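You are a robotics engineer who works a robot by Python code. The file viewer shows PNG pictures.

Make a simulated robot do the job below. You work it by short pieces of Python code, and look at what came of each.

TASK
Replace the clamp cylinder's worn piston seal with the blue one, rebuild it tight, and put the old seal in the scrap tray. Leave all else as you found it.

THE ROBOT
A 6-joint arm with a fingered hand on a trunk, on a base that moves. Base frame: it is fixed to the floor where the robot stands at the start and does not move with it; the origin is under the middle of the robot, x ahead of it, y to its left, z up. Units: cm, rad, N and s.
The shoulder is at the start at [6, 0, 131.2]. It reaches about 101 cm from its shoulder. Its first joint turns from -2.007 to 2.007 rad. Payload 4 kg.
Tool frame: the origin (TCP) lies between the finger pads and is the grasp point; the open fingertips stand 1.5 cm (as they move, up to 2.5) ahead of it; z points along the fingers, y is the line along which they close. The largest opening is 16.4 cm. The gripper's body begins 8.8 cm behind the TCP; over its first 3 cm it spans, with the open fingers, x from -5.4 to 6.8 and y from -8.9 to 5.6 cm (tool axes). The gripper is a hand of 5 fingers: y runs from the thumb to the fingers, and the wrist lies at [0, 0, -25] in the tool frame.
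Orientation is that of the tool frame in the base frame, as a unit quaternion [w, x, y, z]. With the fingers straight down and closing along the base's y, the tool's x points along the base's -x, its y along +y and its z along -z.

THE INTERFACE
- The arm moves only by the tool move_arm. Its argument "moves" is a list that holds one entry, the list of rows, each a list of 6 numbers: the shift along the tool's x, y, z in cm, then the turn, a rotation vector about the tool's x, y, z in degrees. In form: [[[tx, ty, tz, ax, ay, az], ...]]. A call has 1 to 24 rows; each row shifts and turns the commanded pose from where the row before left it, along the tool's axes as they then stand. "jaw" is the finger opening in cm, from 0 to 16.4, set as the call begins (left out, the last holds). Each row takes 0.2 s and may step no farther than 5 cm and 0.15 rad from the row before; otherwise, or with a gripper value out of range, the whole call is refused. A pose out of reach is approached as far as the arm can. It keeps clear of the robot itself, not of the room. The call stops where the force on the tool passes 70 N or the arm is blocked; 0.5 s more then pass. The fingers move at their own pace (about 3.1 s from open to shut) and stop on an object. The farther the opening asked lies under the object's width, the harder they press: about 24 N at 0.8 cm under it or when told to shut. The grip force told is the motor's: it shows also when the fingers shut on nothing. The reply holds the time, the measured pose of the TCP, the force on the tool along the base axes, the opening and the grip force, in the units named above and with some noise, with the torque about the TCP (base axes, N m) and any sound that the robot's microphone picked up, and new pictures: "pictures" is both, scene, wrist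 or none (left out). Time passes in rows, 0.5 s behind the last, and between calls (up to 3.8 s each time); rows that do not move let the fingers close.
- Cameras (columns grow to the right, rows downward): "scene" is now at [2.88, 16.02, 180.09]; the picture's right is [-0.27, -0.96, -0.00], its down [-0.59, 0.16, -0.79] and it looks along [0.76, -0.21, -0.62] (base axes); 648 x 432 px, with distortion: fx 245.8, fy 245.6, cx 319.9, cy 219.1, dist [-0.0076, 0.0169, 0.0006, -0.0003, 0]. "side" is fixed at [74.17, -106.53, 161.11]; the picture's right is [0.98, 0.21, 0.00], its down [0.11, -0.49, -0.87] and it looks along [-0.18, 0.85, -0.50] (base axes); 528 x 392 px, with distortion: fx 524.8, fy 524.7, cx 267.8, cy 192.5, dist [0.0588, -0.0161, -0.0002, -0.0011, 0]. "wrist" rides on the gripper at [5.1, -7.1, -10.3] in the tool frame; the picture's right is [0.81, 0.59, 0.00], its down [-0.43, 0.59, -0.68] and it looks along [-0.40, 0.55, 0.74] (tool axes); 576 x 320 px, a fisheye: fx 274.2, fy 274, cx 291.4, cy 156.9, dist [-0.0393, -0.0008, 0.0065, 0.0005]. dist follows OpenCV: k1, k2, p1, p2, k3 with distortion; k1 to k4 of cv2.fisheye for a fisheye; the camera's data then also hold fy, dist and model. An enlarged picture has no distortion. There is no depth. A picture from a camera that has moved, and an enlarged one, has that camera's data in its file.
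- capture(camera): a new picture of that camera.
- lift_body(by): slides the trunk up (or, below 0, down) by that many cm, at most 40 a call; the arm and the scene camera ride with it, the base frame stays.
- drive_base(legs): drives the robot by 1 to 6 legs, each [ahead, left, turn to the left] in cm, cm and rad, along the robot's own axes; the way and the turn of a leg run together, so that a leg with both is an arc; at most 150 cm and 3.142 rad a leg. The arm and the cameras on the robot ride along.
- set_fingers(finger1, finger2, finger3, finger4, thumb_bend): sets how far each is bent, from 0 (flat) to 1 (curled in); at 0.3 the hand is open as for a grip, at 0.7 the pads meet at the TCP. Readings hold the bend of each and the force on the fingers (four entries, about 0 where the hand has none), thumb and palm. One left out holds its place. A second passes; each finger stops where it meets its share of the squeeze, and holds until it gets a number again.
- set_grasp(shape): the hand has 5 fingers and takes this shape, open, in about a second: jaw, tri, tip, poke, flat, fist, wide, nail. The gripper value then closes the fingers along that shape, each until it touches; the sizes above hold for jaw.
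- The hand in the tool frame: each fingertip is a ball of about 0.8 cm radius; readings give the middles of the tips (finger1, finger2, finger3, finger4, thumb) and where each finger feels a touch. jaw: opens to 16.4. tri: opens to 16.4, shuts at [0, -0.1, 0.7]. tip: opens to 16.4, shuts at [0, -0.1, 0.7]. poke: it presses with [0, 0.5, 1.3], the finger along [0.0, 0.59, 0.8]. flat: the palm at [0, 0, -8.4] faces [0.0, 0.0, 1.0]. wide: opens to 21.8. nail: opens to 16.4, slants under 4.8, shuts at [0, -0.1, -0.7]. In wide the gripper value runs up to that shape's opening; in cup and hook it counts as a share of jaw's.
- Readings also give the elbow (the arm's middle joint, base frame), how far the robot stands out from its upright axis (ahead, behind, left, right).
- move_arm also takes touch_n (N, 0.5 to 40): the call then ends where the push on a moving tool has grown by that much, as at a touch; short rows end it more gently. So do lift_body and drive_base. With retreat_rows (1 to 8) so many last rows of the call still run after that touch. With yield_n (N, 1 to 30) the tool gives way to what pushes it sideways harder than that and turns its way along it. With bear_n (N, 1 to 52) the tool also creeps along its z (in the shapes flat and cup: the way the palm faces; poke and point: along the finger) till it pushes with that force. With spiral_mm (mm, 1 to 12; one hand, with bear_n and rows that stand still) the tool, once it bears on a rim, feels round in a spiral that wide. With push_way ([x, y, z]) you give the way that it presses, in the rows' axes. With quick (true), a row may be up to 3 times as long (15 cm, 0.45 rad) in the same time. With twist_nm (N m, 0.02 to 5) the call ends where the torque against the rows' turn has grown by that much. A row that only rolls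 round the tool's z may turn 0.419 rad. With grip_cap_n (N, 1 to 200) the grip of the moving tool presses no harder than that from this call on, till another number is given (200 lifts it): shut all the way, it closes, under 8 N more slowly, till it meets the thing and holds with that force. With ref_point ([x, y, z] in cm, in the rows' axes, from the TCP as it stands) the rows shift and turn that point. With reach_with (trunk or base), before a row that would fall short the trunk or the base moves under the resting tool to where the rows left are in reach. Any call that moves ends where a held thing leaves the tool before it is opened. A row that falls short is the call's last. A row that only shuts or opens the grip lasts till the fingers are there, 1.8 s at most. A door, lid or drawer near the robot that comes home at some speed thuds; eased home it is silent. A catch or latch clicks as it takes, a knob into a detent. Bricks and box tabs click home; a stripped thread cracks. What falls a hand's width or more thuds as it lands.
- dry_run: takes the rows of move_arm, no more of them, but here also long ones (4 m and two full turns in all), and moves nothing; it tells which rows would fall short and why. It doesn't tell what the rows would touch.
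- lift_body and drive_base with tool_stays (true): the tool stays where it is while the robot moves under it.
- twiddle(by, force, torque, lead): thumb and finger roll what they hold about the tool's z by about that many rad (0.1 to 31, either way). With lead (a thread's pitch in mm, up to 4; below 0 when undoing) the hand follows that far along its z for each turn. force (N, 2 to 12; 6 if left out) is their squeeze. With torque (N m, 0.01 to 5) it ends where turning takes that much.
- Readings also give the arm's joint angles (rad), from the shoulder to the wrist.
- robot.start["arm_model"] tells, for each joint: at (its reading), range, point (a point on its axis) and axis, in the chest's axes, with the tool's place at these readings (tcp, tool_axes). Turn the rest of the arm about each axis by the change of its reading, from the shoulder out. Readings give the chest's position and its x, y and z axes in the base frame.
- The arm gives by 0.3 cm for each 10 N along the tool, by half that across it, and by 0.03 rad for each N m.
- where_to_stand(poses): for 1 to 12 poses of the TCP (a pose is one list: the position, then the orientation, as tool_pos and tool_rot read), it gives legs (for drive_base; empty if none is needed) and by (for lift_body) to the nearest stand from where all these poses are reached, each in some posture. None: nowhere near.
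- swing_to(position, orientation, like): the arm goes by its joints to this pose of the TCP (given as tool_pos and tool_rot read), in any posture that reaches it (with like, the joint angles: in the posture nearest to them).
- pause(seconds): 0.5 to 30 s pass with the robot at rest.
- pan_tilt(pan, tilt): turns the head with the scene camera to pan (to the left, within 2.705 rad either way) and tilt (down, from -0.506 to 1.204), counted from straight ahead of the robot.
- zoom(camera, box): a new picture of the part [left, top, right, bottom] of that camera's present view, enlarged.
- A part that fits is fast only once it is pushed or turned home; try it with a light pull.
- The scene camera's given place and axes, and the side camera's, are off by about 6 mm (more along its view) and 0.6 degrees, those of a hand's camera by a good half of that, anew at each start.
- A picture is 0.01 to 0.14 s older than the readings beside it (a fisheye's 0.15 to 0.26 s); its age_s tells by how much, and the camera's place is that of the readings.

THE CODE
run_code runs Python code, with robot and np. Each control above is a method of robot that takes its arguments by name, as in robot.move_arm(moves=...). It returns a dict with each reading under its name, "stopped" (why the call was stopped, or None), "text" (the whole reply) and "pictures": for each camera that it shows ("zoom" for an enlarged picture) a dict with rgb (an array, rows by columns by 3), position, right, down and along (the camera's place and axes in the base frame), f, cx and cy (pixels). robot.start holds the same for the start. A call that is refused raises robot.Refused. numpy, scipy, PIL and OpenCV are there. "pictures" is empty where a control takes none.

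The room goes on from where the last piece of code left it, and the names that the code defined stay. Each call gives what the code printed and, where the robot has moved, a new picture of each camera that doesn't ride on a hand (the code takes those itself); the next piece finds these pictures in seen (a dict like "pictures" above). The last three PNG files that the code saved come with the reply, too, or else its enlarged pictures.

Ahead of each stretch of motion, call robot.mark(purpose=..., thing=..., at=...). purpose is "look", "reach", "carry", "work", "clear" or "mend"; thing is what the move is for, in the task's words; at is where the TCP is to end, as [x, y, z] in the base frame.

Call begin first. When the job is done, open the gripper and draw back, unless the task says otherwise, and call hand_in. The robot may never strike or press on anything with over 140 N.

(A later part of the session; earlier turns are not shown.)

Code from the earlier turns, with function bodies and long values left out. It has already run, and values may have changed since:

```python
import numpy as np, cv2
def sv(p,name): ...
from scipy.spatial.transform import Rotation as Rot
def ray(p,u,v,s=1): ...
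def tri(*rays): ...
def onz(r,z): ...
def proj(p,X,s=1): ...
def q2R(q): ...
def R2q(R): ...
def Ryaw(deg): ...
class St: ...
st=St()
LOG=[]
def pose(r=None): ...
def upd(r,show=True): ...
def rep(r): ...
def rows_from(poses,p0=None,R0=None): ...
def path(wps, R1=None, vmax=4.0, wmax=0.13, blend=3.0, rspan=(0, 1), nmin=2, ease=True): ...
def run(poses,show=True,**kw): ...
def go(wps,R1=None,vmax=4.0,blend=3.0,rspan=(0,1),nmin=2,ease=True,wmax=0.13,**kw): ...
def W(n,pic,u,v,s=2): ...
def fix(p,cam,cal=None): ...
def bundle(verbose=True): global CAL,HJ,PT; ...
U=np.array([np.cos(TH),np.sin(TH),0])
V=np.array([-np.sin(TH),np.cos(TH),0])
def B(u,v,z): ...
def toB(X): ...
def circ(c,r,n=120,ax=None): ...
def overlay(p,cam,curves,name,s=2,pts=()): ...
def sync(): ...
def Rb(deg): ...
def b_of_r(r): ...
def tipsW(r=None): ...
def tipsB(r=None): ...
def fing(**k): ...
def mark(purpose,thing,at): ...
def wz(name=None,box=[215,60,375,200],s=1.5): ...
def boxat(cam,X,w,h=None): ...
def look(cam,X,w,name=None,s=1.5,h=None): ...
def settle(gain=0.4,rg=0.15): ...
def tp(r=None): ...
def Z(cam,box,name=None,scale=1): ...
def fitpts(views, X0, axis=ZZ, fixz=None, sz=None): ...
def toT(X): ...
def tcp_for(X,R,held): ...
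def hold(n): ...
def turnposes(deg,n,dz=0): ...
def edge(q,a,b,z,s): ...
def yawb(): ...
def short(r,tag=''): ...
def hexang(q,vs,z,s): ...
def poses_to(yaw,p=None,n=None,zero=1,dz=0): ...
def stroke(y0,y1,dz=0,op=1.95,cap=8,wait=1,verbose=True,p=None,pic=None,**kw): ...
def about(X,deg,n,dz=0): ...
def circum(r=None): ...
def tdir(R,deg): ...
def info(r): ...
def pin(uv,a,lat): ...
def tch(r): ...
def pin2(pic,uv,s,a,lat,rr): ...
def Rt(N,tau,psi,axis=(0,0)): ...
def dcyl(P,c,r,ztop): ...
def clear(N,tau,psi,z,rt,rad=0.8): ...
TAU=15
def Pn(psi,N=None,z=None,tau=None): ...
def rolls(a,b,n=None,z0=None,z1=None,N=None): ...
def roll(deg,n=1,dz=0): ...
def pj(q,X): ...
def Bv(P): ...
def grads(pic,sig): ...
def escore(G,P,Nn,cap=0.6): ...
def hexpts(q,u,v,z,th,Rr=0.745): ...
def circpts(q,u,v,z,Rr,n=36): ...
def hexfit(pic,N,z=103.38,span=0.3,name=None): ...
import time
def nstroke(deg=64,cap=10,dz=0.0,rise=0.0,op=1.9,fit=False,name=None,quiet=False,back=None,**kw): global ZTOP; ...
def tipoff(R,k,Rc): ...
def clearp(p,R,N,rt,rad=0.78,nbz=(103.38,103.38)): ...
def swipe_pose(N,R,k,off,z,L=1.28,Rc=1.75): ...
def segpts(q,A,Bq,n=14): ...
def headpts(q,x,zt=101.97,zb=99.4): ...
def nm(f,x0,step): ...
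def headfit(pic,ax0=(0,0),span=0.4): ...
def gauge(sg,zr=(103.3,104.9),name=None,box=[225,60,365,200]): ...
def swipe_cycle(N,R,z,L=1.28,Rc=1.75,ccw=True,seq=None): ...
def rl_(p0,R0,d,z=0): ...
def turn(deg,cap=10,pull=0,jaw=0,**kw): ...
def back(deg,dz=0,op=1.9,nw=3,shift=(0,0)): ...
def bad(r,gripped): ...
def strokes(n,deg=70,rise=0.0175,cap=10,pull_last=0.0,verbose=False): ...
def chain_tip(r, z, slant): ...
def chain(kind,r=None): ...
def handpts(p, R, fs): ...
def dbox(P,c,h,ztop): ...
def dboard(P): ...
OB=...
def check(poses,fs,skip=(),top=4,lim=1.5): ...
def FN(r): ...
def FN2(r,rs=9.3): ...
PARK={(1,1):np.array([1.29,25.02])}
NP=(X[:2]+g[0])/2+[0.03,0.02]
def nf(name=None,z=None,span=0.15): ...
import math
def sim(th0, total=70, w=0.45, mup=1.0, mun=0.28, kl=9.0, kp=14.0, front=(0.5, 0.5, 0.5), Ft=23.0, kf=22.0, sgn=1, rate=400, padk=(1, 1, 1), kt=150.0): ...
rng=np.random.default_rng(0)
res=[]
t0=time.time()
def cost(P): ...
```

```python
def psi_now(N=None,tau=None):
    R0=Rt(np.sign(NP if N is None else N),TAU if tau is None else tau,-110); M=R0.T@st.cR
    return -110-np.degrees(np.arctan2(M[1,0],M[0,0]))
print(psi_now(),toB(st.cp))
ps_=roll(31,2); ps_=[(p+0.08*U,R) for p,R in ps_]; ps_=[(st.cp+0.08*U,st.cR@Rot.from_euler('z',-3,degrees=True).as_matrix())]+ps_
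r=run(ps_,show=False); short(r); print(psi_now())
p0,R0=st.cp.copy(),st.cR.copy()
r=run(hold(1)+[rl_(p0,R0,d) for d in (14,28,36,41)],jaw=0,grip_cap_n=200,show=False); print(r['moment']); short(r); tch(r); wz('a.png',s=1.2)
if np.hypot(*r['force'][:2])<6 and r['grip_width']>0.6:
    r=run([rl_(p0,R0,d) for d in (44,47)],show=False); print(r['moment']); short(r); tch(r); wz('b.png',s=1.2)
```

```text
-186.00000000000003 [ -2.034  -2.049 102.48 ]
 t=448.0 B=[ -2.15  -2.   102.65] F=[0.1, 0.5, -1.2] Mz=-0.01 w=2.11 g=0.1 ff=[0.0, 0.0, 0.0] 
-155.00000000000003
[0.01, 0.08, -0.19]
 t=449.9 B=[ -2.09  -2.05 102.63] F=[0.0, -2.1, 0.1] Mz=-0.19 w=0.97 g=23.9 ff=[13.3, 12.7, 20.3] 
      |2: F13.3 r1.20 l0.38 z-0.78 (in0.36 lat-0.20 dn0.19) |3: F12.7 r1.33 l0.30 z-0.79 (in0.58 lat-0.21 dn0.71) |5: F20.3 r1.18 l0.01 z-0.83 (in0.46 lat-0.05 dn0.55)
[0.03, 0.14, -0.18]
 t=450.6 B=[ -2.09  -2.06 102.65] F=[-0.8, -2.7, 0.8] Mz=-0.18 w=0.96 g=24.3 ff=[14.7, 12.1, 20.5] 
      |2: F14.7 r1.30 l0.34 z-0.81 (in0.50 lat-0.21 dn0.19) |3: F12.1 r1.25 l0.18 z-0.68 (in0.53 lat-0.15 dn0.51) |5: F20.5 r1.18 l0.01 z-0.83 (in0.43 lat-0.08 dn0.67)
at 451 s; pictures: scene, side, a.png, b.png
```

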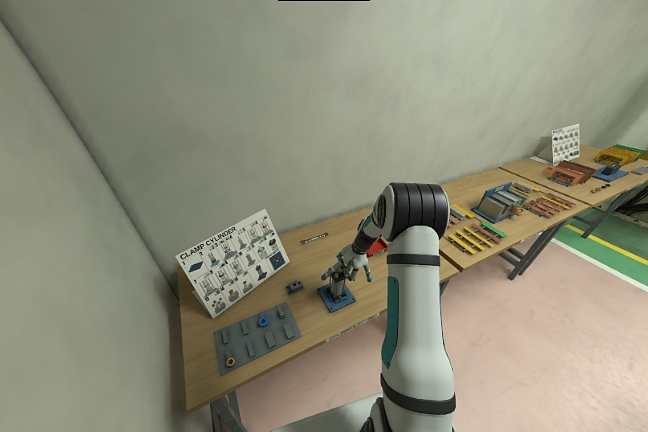

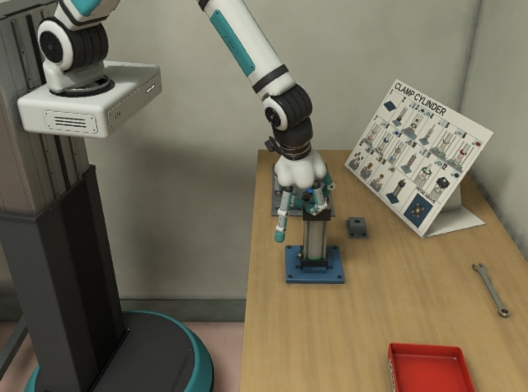

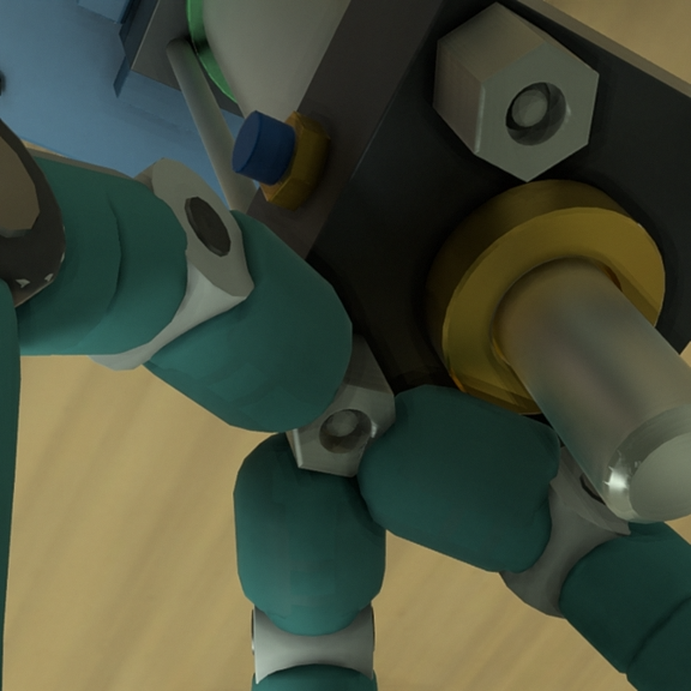

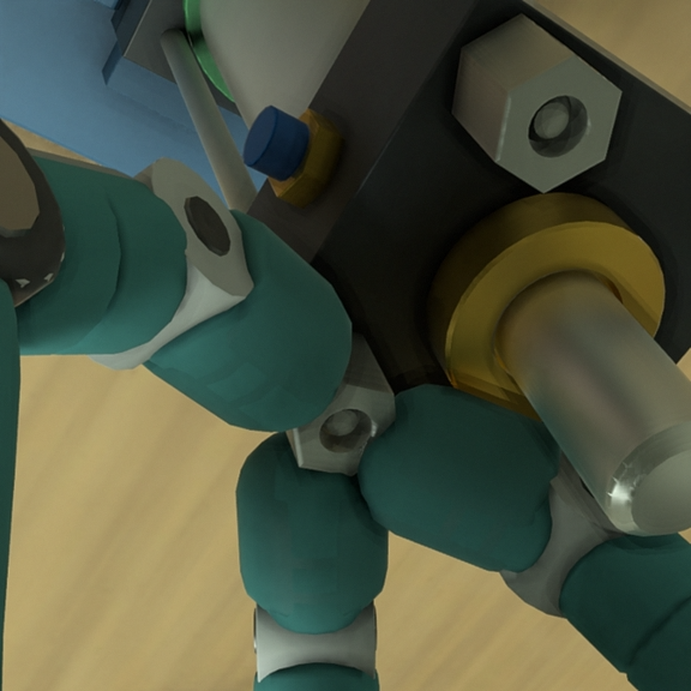

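```python
r=run([rl_(p0,R0,d) for d in (49,51)],show=False); print(r['moment']); short(r); tch(r); wz('b.png',s=1.2)
# let go while rolling off the rod
p1,R1=st.cp.copy(),st.cR.copy()
ps_=[rl_(p1,R1,-d) for d in (2,5,8,12,30,49,68,86)]
r=run(ps_,jaw=2.0,show=False); short(r); tch(r); print(psi_now()); h=nf('a.png')
```

```text
[0.06, 0.14, -0.15]
 t=451.3 B=[ -2.1   -2.06 102.65] F=[1.3, -2.2, 0.0] Mz=-0.15 w=0.97 g=24.1 ff=[16.5, 11.6, 22.2] 
      |2: F16.5 r1.30 l0.34 z-0.81 (in0.44 lat-0.32 dn0.18) |3: F11.6 r1.20 l0.13 z-0.65 (in0.47 lat-0.15 dn0.46) |5: F22.2 r1.18 l0.01 z-0.83 (in0.52 lat-0.03 dn0.58)
 t=453.3 B=[ -1.87  -2.14 102.59] F=[0.3, -0.1, 0.1] Mz=0.0 w=2.07 g=0.1 ff=[0.1, 0.0, 0.1] 
-190.00000000000003
    nut [-1.961 -2.036 15.867  0.165  0.471]
at 453 s; pictures: scene, side, b.png, a.png
```

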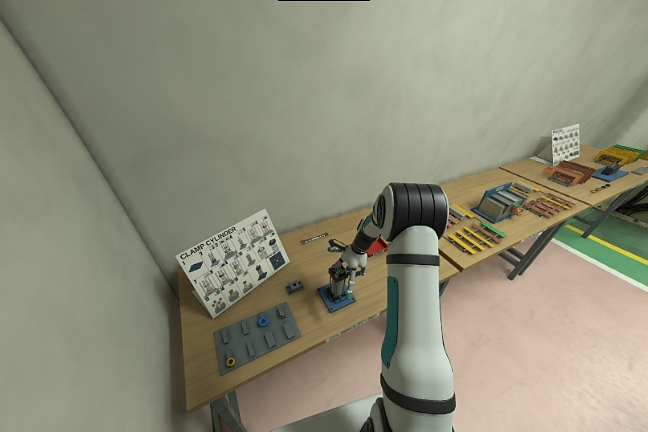

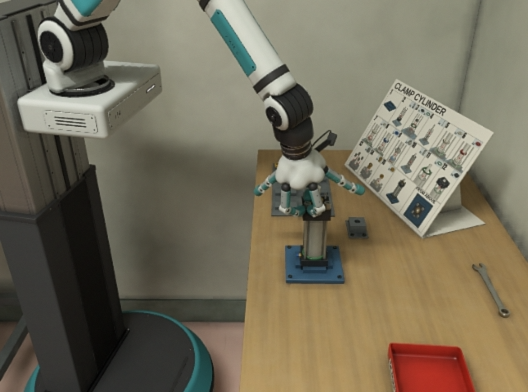

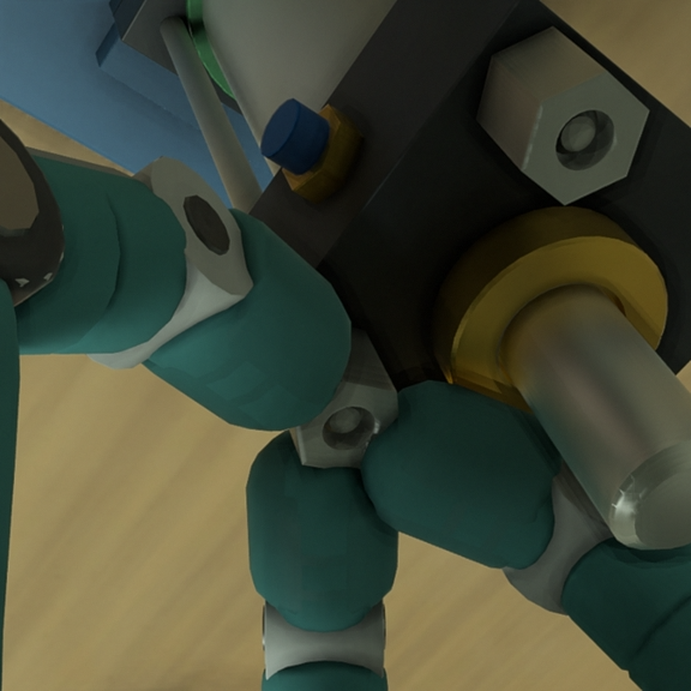

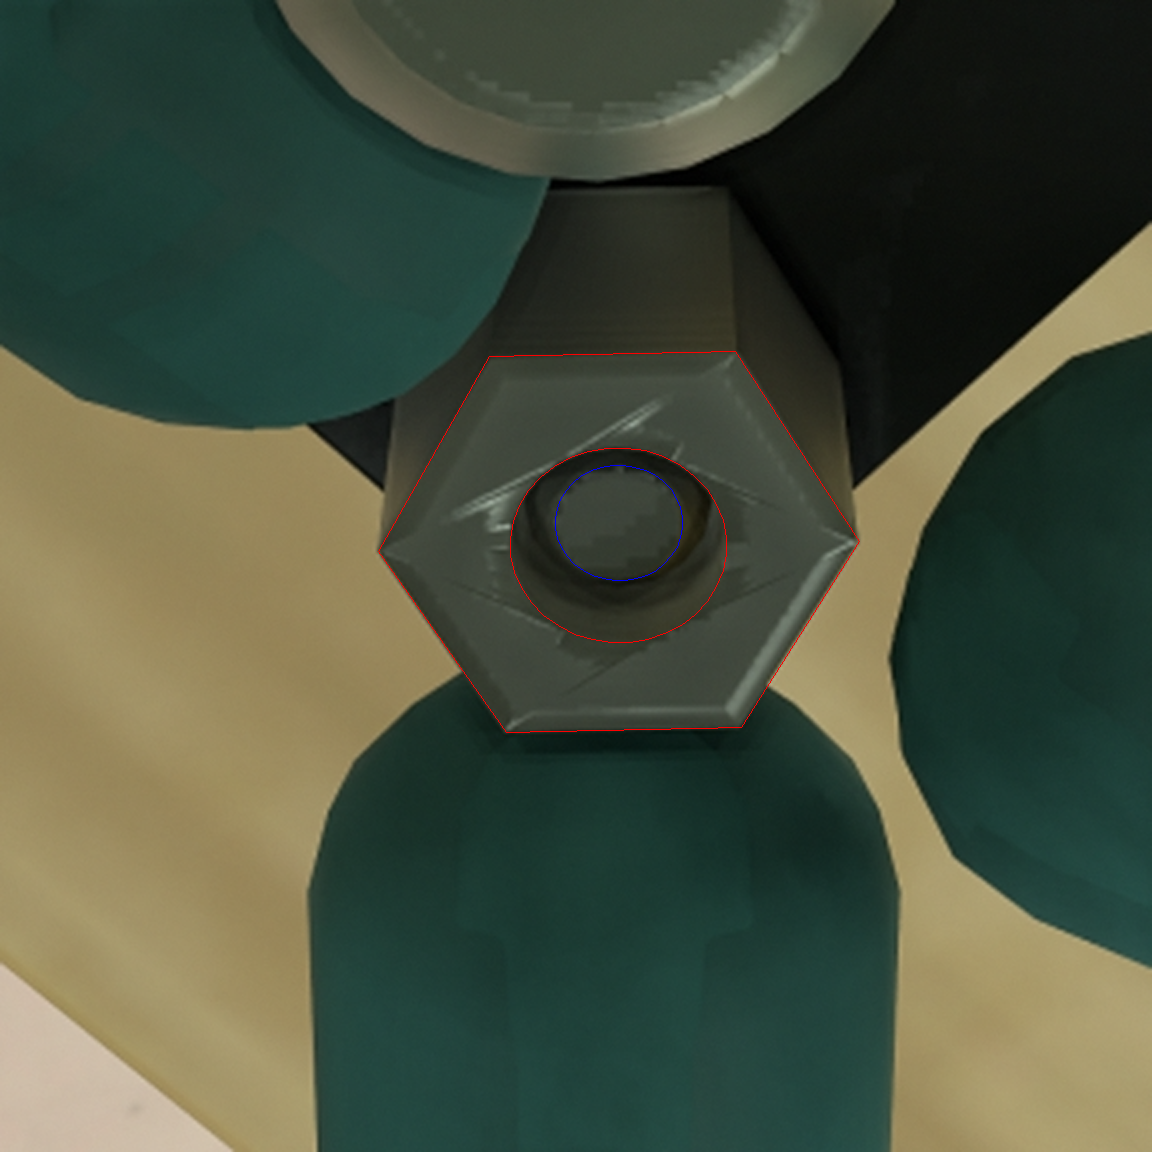

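```python
p0,R0=st.cp.copy(),st.cR.copy()
r=run(hold(1)+[rl_(p0,R0,d) for d in (14,26,36)],jaw=0,grip_cap_n=200,show=False); short(r); tch(r)
for ds in ((46,55),(65,74)):
    if np.hypot(*r['force'][:2])>6 or r['grip_width']<0.6: break
    r=run([rl_(p0,R0,d) for d in ds],show=False); short(r); tch(r)
else:
    r=back(-70,op=2.0,nw=4); short(r); print(psi_now()); h=nf('a.png')
```

```text
t=455.0 B=[ -1.98  -2.13 102.5 ] F=[0.3, -2.3, 0.2] Mz=-0.12 w=0.87 g=23.7 ff=[10.8, 15.0, 17.8] 
      |2: F10.8 r0.97 l0.23 z-0.68 (in0.36 lat-0.05 dn0.70) |3: F15.0 r1.28 l0.30 z-0.65 (in0.48 lat-0.24 dn0.69) |5: F17.8 r1.29 l-0.05 z-0.81 (in0.42 lat-0.29 dn0.42)
 t=455.8 B=[ -2.01  -2.1  102.5 ] F=[0.3, -1.8, -0.6] Mz=-0.09 w=0.87 g=24.0 ff=[12.2, 14.6, 18.3] 
      |2: F12.2 r1.18 l0.01 z-0.57 (in0.47 lat0.08 dn0.57) |3: F14.6 r1.18 l0.12 z-0.77 (in0.53 lat-0.13 dn0.76) |5: F18.3 r1.20 l0.00 z-0.89 (in0.48 lat0.05 dn0.73)
 t=456.5 B=[ -2.    -2.16 102.48] F=[-1.8, -1.9, -1.3] Mz=-0.04 w=0.8 g=23.6 ff=[12.9, 14.3, 20.0] 
      |2: F12.9 r1.23 l0.16 z-0.62 (in0.43 lat-0.13 dn0.26) |3: F14.3 r1.25 l0.18 z-0.53 (in0.48 lat-0.22 dn0.57) |5: F20.0 r1.20 l0.00 z-0.89 (in0.46 lat0.13 dn0.81)
 t=458.3 B=[ -1.96  -2.11 102.48] F=[0.0, 0.4, 0.3] Mz=-0.01 w=2.01 g=0.1 ff=[0.0, 0.0, 0.0] 
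-186.0
    nut [-1.993 -2.227  3.374  0.16   0.451]
at 458 s; pictures: scene, side, a.png
```

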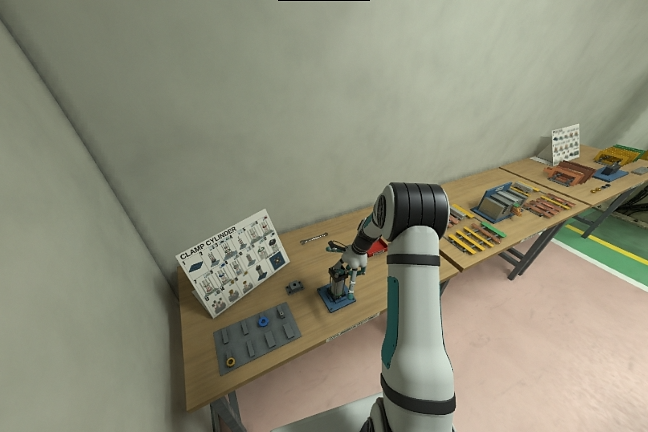

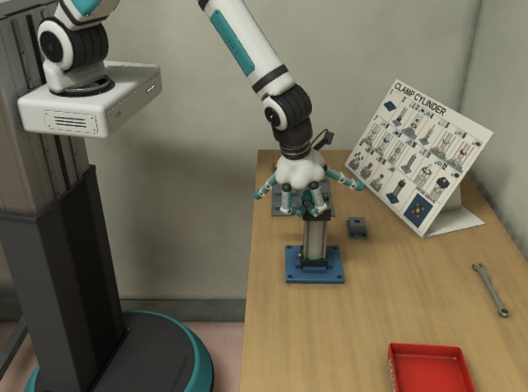

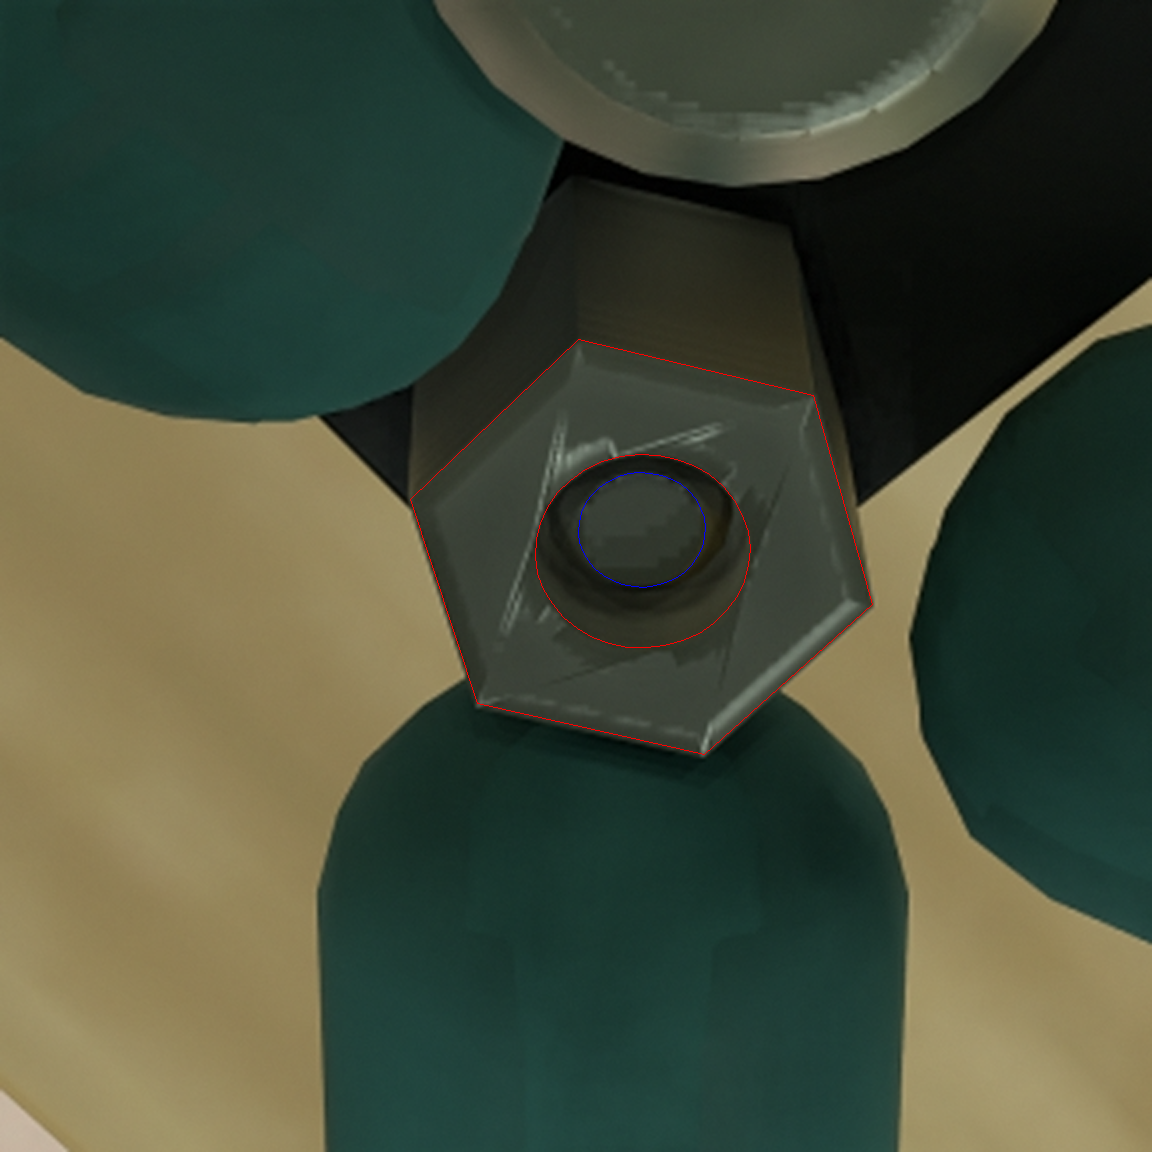

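```python
def tiltax():
    o=np.sign(NP[0])*U+np.sign(NP[1])*V; return np.cross([0,0,1],o/np.linalg.norm(o))
def back(deg,dz=0,op=1.9,nw=3,shift=(0,0),dtau=0):
    global TAU
    sg=np.sign(deg); p0,R0=st.cp.copy(),st.cR.copy(); sh=shift[0]*U+shift[1]*V
    R1=Rot.from_rotvec(np.radians(dtau)*tiltax()).as_matrix()@R0; TAU+=dtau
    ps_=[rl_(p0,R0,sg*0.5*(k+1)) for k in range(nw-1)]+[rl_(p0+sh,R1,sg*0.5*nw,dz)]
    ps_+=[rl_(p0+sh,R1,sg*0.5*nw+(deg-sg*0.5*nw)*k/3,dz) for k in (1,2,3)]
    return run(ps_,jaw=op,show=False)
def strokes(n,deg=68,rise=0.017,cap=10,pull=0.0,verbose=False,dtau=0,jaw=0,servo=True):
    M=[];F=[]
    for i in range(n):
        r=turn(deg,cap,pull,jaw=jaw); M.append(r['moment'][2]); F.append(r['force'])
        if verbose or pull: short(r,'pull' if pull else 'turn')
        if bad(r,True): short(r,f'!! turn {i}'); tch(r); return 'bad'
        if pull and r['force'][2]>-1.5: print('FREE?'); return 'free'
        f=np.array(r['force']); sh=0.012*np.array([f@U,f@V]) if servo and not pull else np.zeros(2)
        r=back(-deg,dz=rise*np.sign(deg)-pull,dtau=dtau,shift=sh)
        if bad(r,False): short(r,f'!! back {i}'); tch(r); return 'bad'
    print(f' {n} strokes, t={r["time_s"]} Mz mean {np.mean(M):.3f} F mean {np.mean(F,0).round(1)} cp {toB(st.cp).round(2)} tau {TAU:.1f}'); return 'ok'
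mark('work','second nut',st.cp+[0,0,0.5])
s=strokes(1,cap=14,rise=0.1,verbose=True)
if s=='ok': s=strokes(2,jaw=0.4,verbose=True,rise=0.05); print([r['fingertips'][0] for r in LOG[-6:]])
if s=='ok': s=strokes(9,rise=0.02,dtau=-0.3)
ZTOP=103.38+0.22; h=nf('a.png',span=0.225)
```

```text
turn t=460.0 B=[ -2.1   -2.14 102.68] F=[-4.3, -1.8, 1.3] Mz=0.0 w=0.87 g=13.3 ff=[7.2, 7.0, 13.9] 
!! turn 0 t=460.0 B=[ -2.1   -2.14 102.68] F=[-4.3, -1.8, 1.3] Mz=0.0 w=0.87 g=13.3 ff=[7.2, 7.0, 13.9] 
      |2: F7.2 r1.24 l0.23 z-0.74 (in0.49 lat-0.33 dn0.34) |3: F7.0 r1.25 l0.14 z-0.60 (in0.53 lat-0.16 dn0.27) |5: F13.9 r1.19 l0.02 z-0.79 (in0.56 lat-0.04 dn0.64)
    nut [-2.207 -2.063 24.588  0.19   0.318]
at 460 s; pictures: scene, side, a.png
```

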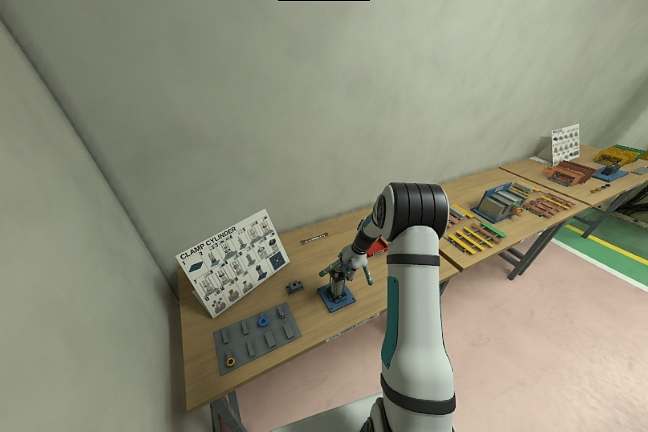

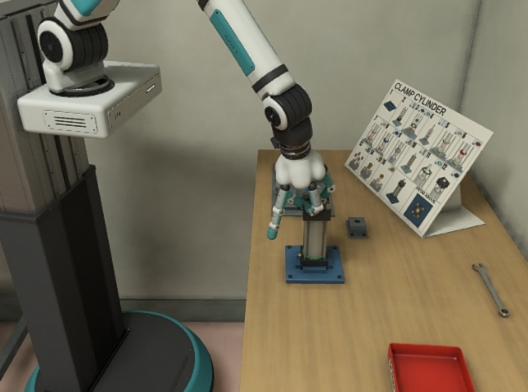

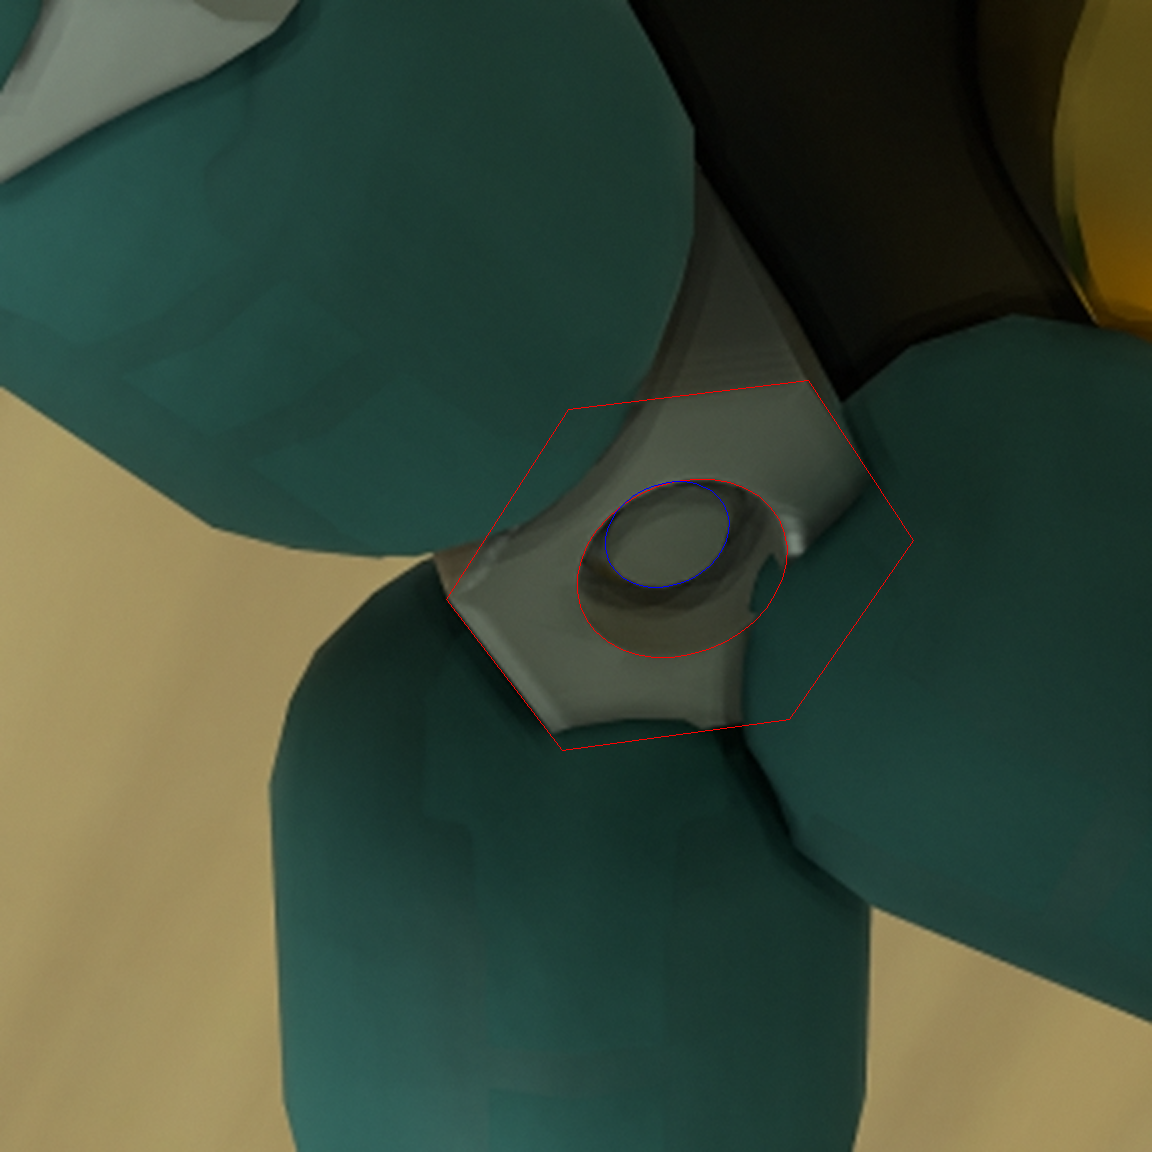

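```python
def bad(r,gripped):
    f=np.array(r['force'])
    if r['stopped']: return True
    if gripped: return np.hypot(f[0],f[1])>5.2 or r['grip_width']<0.55 or abs(f[2])>8
    return max(r['finger forces'])>1.5 or np.linalg.norm(f)>3
r=back(-68,dz=0.08,shift=(-0.12,-0.05),nw=4); short(r)
s=strokes(2,jaw=0.4,verbose=True,rise=0.04); print([r['fingertips'][0] for r in LOG[-4:]])
if s=='ok': s=strokes(9,rise=0.02,dtau=-0.3)
ZTOP=103.38+0.22
if s=='ok': h=nf('a.png',span=0.225)
```

```text
t=462.0 B=[ -2.14  -2.05 102.76] F=[-0.3, 0.2, 0.2] Mz=0.04 w=1.9 g=0.1 ff=[0.0, 0.1, 0.0] 
turn t=463.5 B=[ -2.03  -2.24 102.73] F=[1.7, -2.2, 0.9] Mz=-0.01 w=1.26 g=10.4 ff=[5.8, 3.8, 6.4] 
turn t=466.7 B=[ -2.08  -2.02 102.76] F=[1.1, -0.8, 0.0] Mz=0.0 w=1.12 g=10.3 ff=[5.5, 3.5, 7.5] 
 2 strokes, t=468.4 Mz mean -0.005 F mean [ 1.4 -1.5  0.4] cp [ -2.05  -2.14 102.64] tau 15.0
[[9.97, -3.34, -0.23], [11.22, -3.69, -1.06], [10.06, -3.19, 0.06], [11.03, -3.66, -0.81]]
 9 strokes, t=497.2 Mz mean -0.017 F mean [ 0.  -0.3  0.3] cp [ -2.05  -2.17 102.82] tau 12.3
    nut [-2.088 -2.03   5.704  0.35   0.439]
at 497 s; pictures: scene, side, a.png
```

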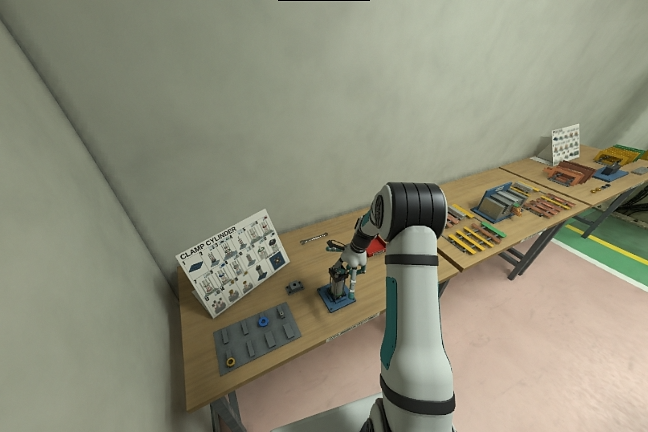

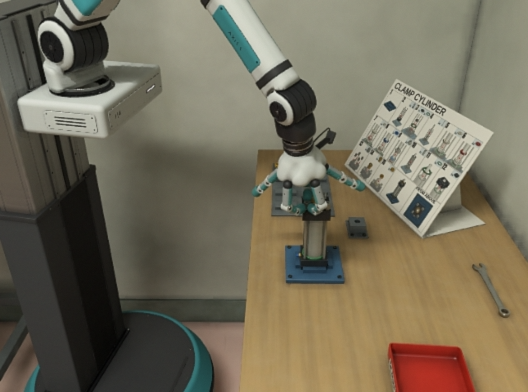

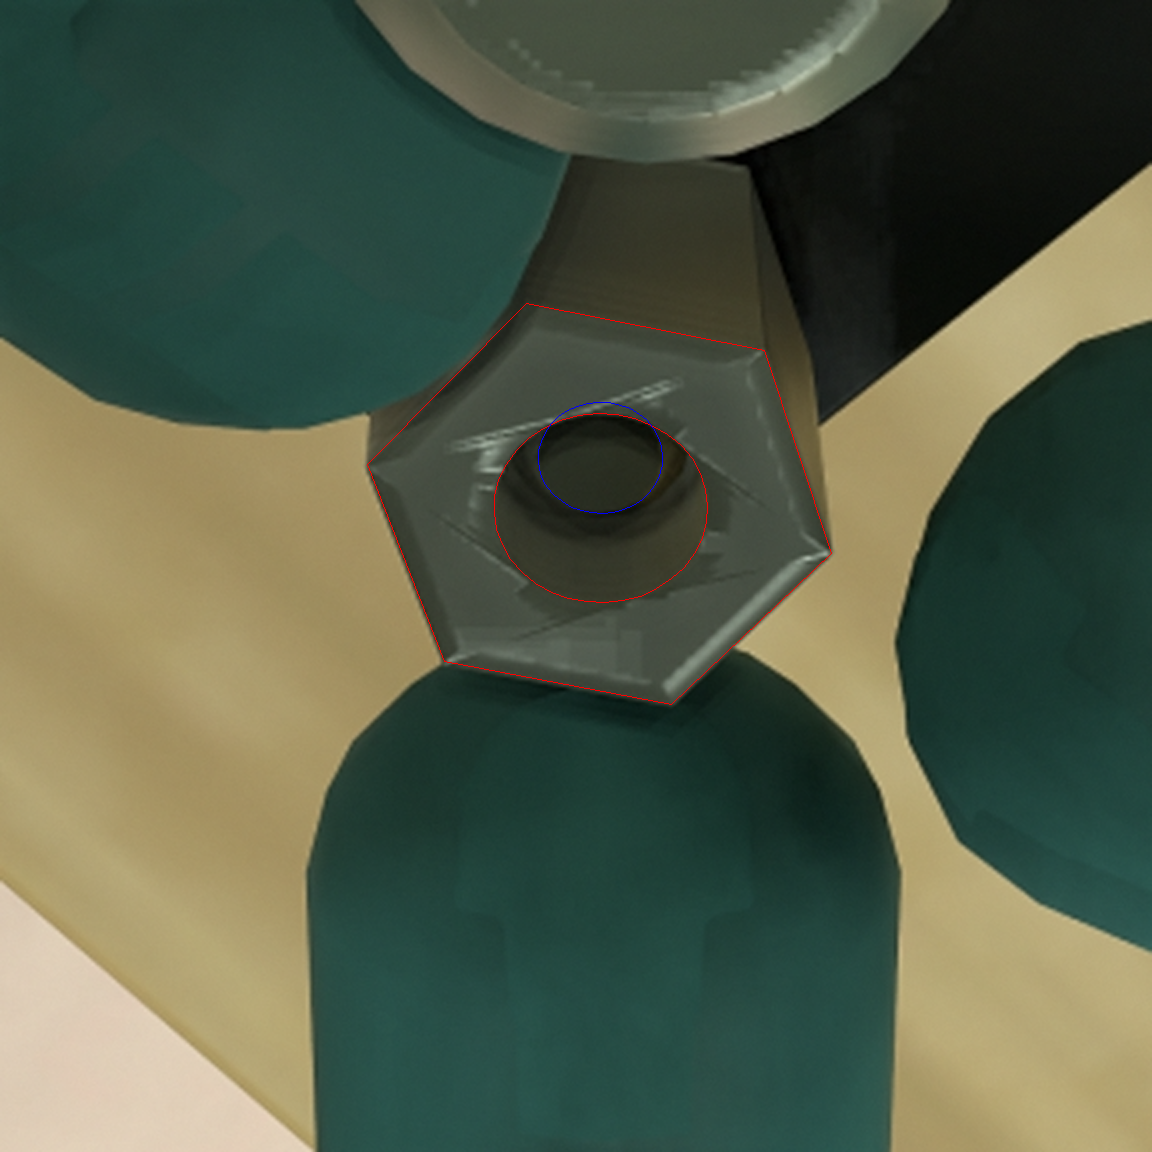

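```python
s=strokes(14,rise=0.006,dtau=-0.3,deg=68)
ZTOP=103.38+0.43
if s=='ok':
    h=nf('a.png',span=0.225)
    s=strokes(5,pull=0.4,rise=0.01)
print(s)
```

```text
14 strokes, t=544.3 Mz mean -0.013 F mean [-0.2  0.6 -0.3] cp [ -2.06  -2.07 102.9 ] tau 8.1
    nut [ -2.141  -2.249 -24.081   0.84    0.447]
pull t=546.0 B=[ -2.09  -2.09 103.48] F=[0.4, 0.0, -0.4] Mz=0.03 w=1.12 g=10.3 ff=[4.2, 4.8, 6.8] 
FREE?
free
at 546 s; pictures: scene, side, a.png
```

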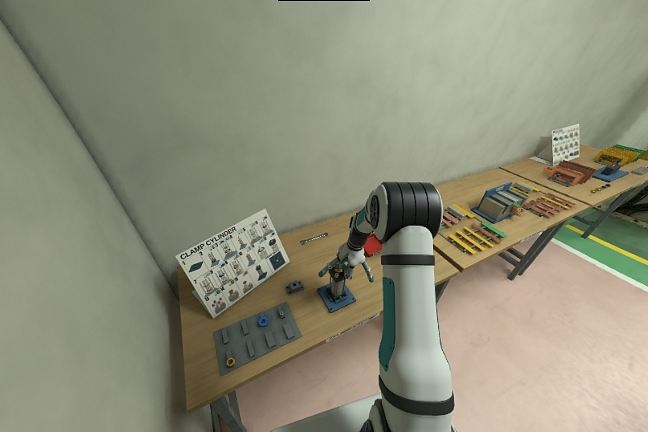

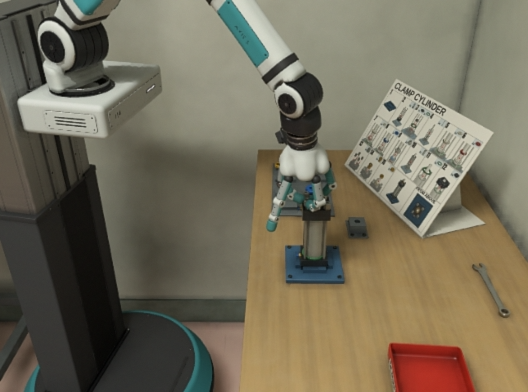

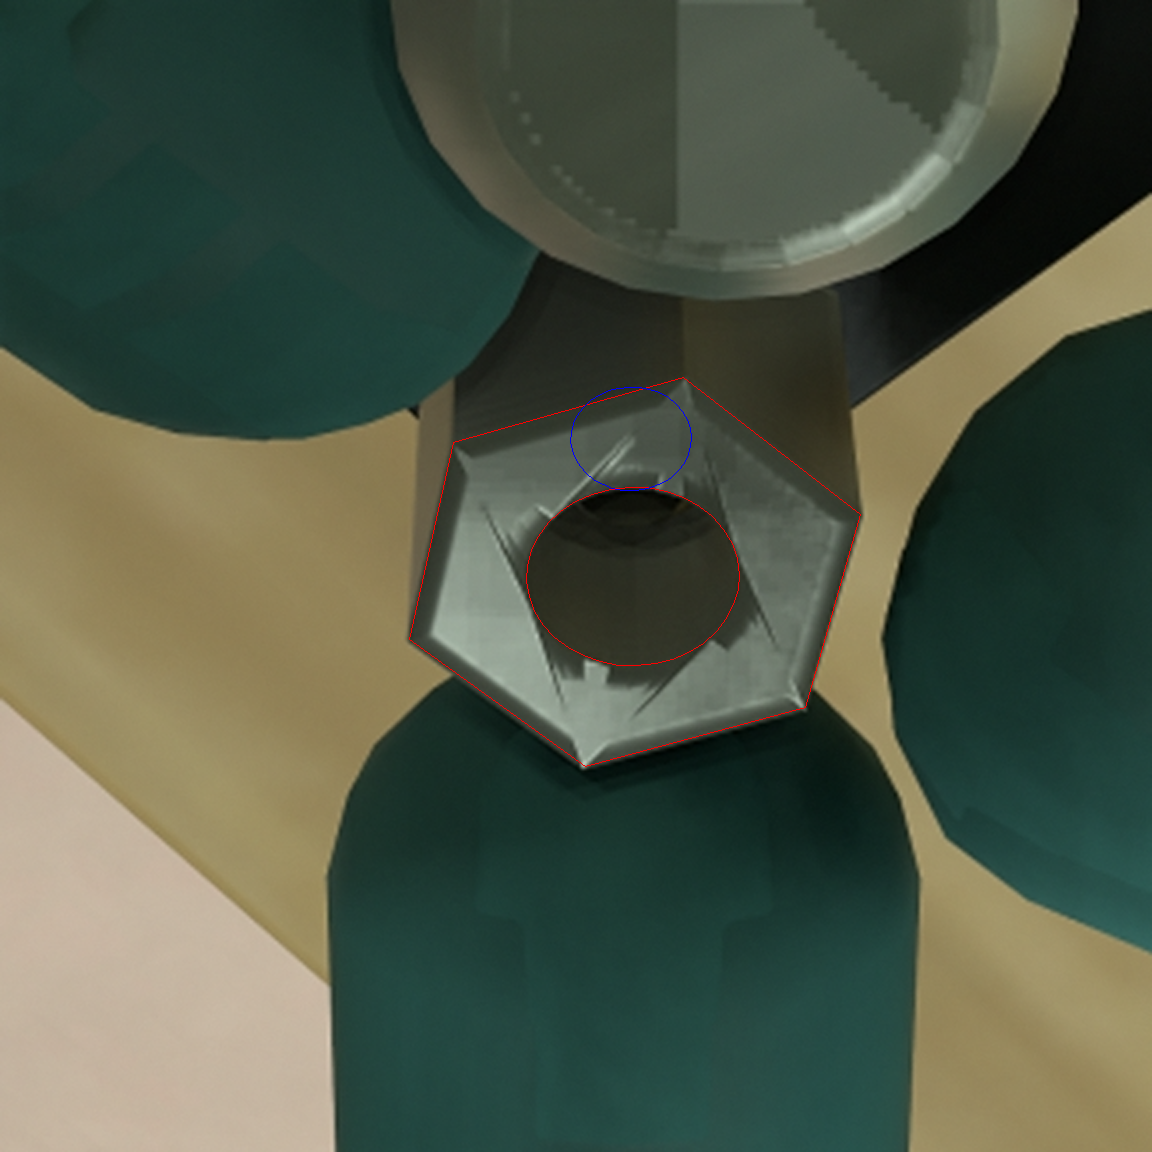

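```python
del OB['nut-1-1']
p0=st.cp.copy()
held=st.cR.T@np.array([0,0,-0.60]); Rp=Rb(-130); tgt=B(4.65,25.15,86.25+0.08)-Rp@held
mark('carry','second nut',tgt)
r=run([(p0+[0,0,z],st.cR) for z in (0.25,0.6,1.1,1.8)],show=False); short(r); tch(r)
c=wz('c.png',s=1); b=look('side',B(-2,-2,104),30,'b.png',1.5)
ps_=path([st.cp+[0,0,3.0],B(-3,6,109.5),B(3.5,21,100),tgt+[0,0,3],tgt+[0,0,0.6]],Rp,vmax=3.0,blend=[2,5,5,2],rspan=(0.15,0.8))
check(ps_+[(tgt,Rp)],FN2(1.25),top=6); check([(tgt,Rp)],FN(2.0))
```

```text
t=547.3 B=[ -2.14  -2.19 105.24] F=[-0.6, 0.4, -0.9] Mz=0.0 w=1.12 g=10.1 ff=[4.2, 5.3, 7.3] 
      |2: F4.2 r1.23 l0.01 z-0.80 (in0.58 lat0.13 dn0.01) |3: F5.3 r1.39 l-0.06 z-0.81 (in0.68 lat0.24 dn0.15) |5: F7.3 r1.29 l0.01 z-0.83 (in0.57 lat-0.14 dn0.04)
  clear: [('mat', 0.35, 'f1', 17), ('rod', 0.45, 'f2', 0), ('bench', 0.5, 'f1', 17), ('ribF0', 0.65, 'f2', 17), ('park1', 0.78, 'f5', 17), ('ribF1', 1.46, 'f1', 17)]
  clear: [('park1', 0.78, 'f5', 0), ('ribF0', 0.82, 'f2', 0)]
at 547 s; pictures: scene, side, c.png, b.png
```

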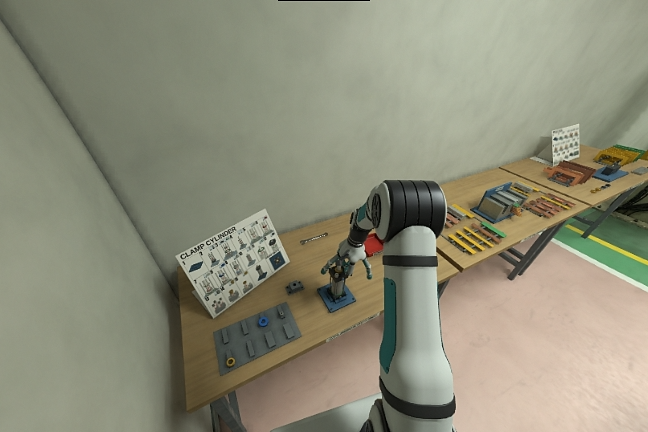

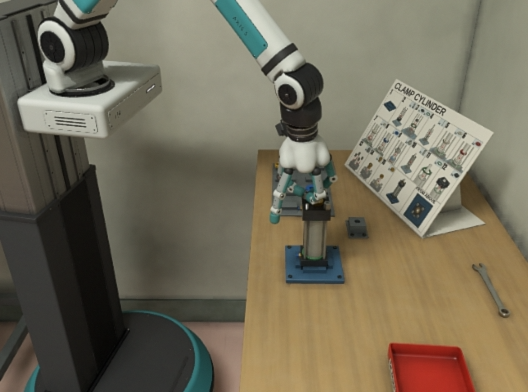

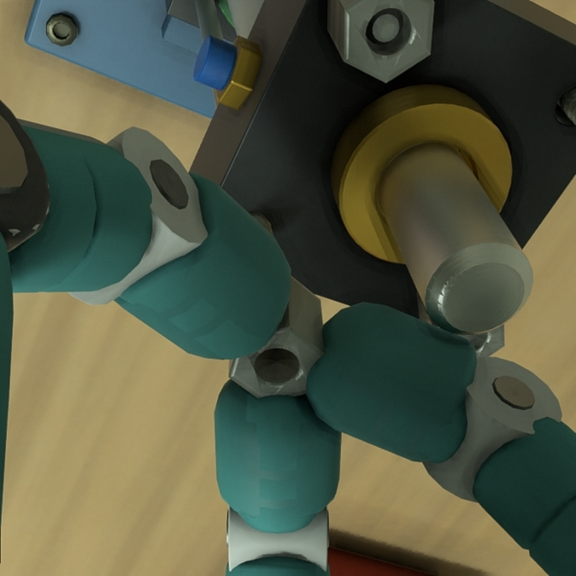

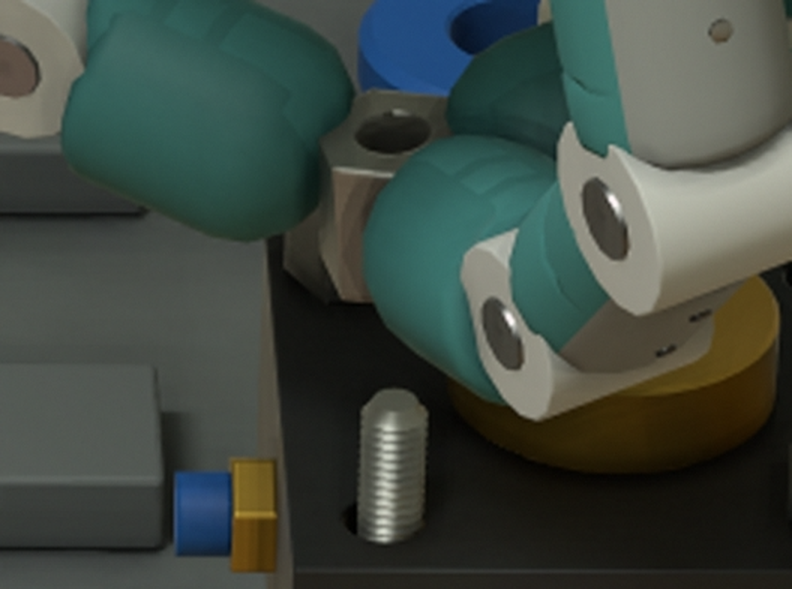

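```python
r=run(ps_,show=False); short(r); tch(r)
if not bad(r,True):
    r=run([(tgt+[0,0,z],Rp) for z in (0.35,0.15,-0.05,-0.25,-0.4)],touch_n=1.8,show=False); short(r); tch(r)
c=wz('c.png',box=[205,60,385,220],s=1.2)
```

```text
t=551.7 B=[ 4.72 25.24 87.64] F=[-0.6, 0.2, -0.5] Mz=0.01 w=1.1 g=10.2 ff=[4.3, 5.2, 6.2] 
      |2: F4.3 r1.23 l-0.02 z-0.57 (in0.53 lat0.17 dn-0.21) |3: F5.2 r1.32 l0.06 z-0.77 (in0.62 lat0.05 dn0.17) |5: F6.2 r1.34 l-0.02 z-0.81 (in0.54 lat-0.22 dn0.03)
 t=553.5 B=[ 4.59 25.07 86.81] F=[0.3, 0.1, 0.7] Mz=-0.02 w=1.09 g=9.8 ff=[4.5, 5.9, 7.4] stopped in row 5: the force on the tool changed by as much as was asked; the commanded pose now lies on the row's line, as far along as the tool got
      |2: F4.5 r1.07 l-0.00 z-0.80 (in0.57 lat0.17 dn-0.06) |3: F5.9 r1.30 l0.05 z-0.93 (in0.44 lat0.10 dn0.25) |5: F7.4 r1.34 l-0.02 z-0.81 (in0.49 lat-0.17 dn0.02)
at 553 s; pictures: scene, side, c.png
```

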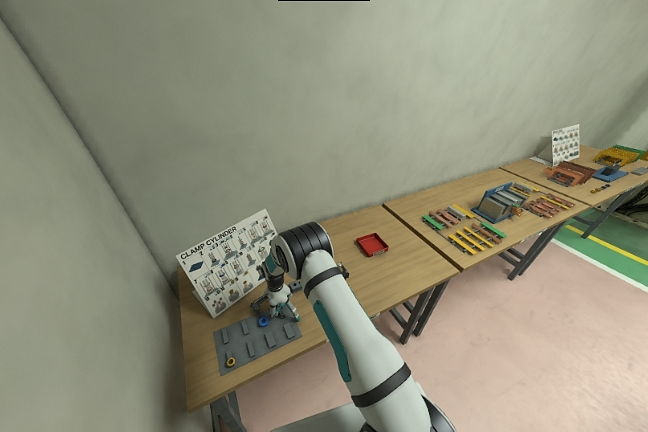

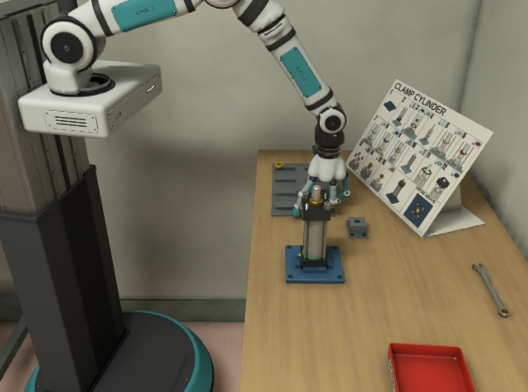

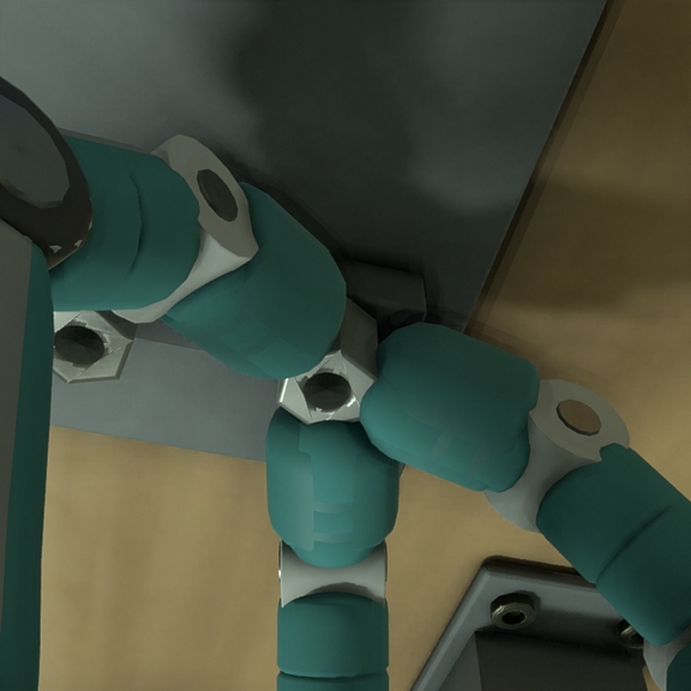

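```python
def release_up(thing,z=(0.4,1.2,2.2),op=2.2):
    R=st.cR.copy(); sync(); st.cR=R; mark('clear',thing,st.cp+[0,0,z[-1]])
    r=run(hold(1)+[(st.cp+[0,0,k],R) for k in z],jaw=op,show=False); short(r); return r
r=release_up('second nut')
c=Z('wrist',[235,60,355,180],None,1); h=hexfit(c,(4.6,25.1),87.66,span=0.45,name='b.png'); print(h)
PARK[(-1,-1)]=h[:2].copy(); OB['park2']=lambda P:dcyl(P,PARK[(-1,-1)],0.75,87.66)
NP=np.array([2.16,-2.16]); ZG=102.55; TAU=15
pA,RA=Pn(-78)
ps_=path([B(4.6,22,100),B(4.5,4,110.5),pA+[0,0,5.5],pA+[0,0,1.4]],RA,vmax=3.5,blend=[6,5,2.5],rspan=(0.05,0.8))
check(ps_,FN(1.9)); check([Pn(y) for y in range(-98,-24,6)],FN(1.8),skip=('nut+1-1','stud+1-1'))
mark('reach','third nut',pA)
r=run(ps_,show=False,jaw=2.0); short(r)
c=Z('wrist',[235,60,355,180],None,1); h=hexfit(c,NP,103.38,span=0.3,name='a.png'); print(h)
```

```text
t=555.5 B=[ 4.72 25.18 88.97] F=[0.8, 0.0, 0.0] Mz=-0.03 w=2.3 g=0.2 ff=[0.0, 0.0, 0.0] 
[  4.46   25.11  -28.427   0.71    0.383]
  clear: [('rod', -0.33, 'f4', 7), ('nut+1-1', 0.7, 'f3', 14), ('stud+1-1', 1.17, 'f3', 14), ('nut-1+1', 1.3, 'f4', 6)]
  clear: [('bush', 0.1, 'f2', 12), ('stud+1+1', 0.27, 'f2', 10), ('stud-1-1', 0.27, 'f5', 1), ('rod', 0.3, 'f2', 12)]
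 t=559.0 B=[  2.21  -2.06 103.78] F=[0.2, 0.7, 0.1] Mz=0.01 w=1.93 g=0.0 ff=[0.1, 0.0, 0.0] 
[ 2.172 -2.145  6.619  0.16   0.478]
at 559 s; pictures: scene, side, b.png, a.png
```

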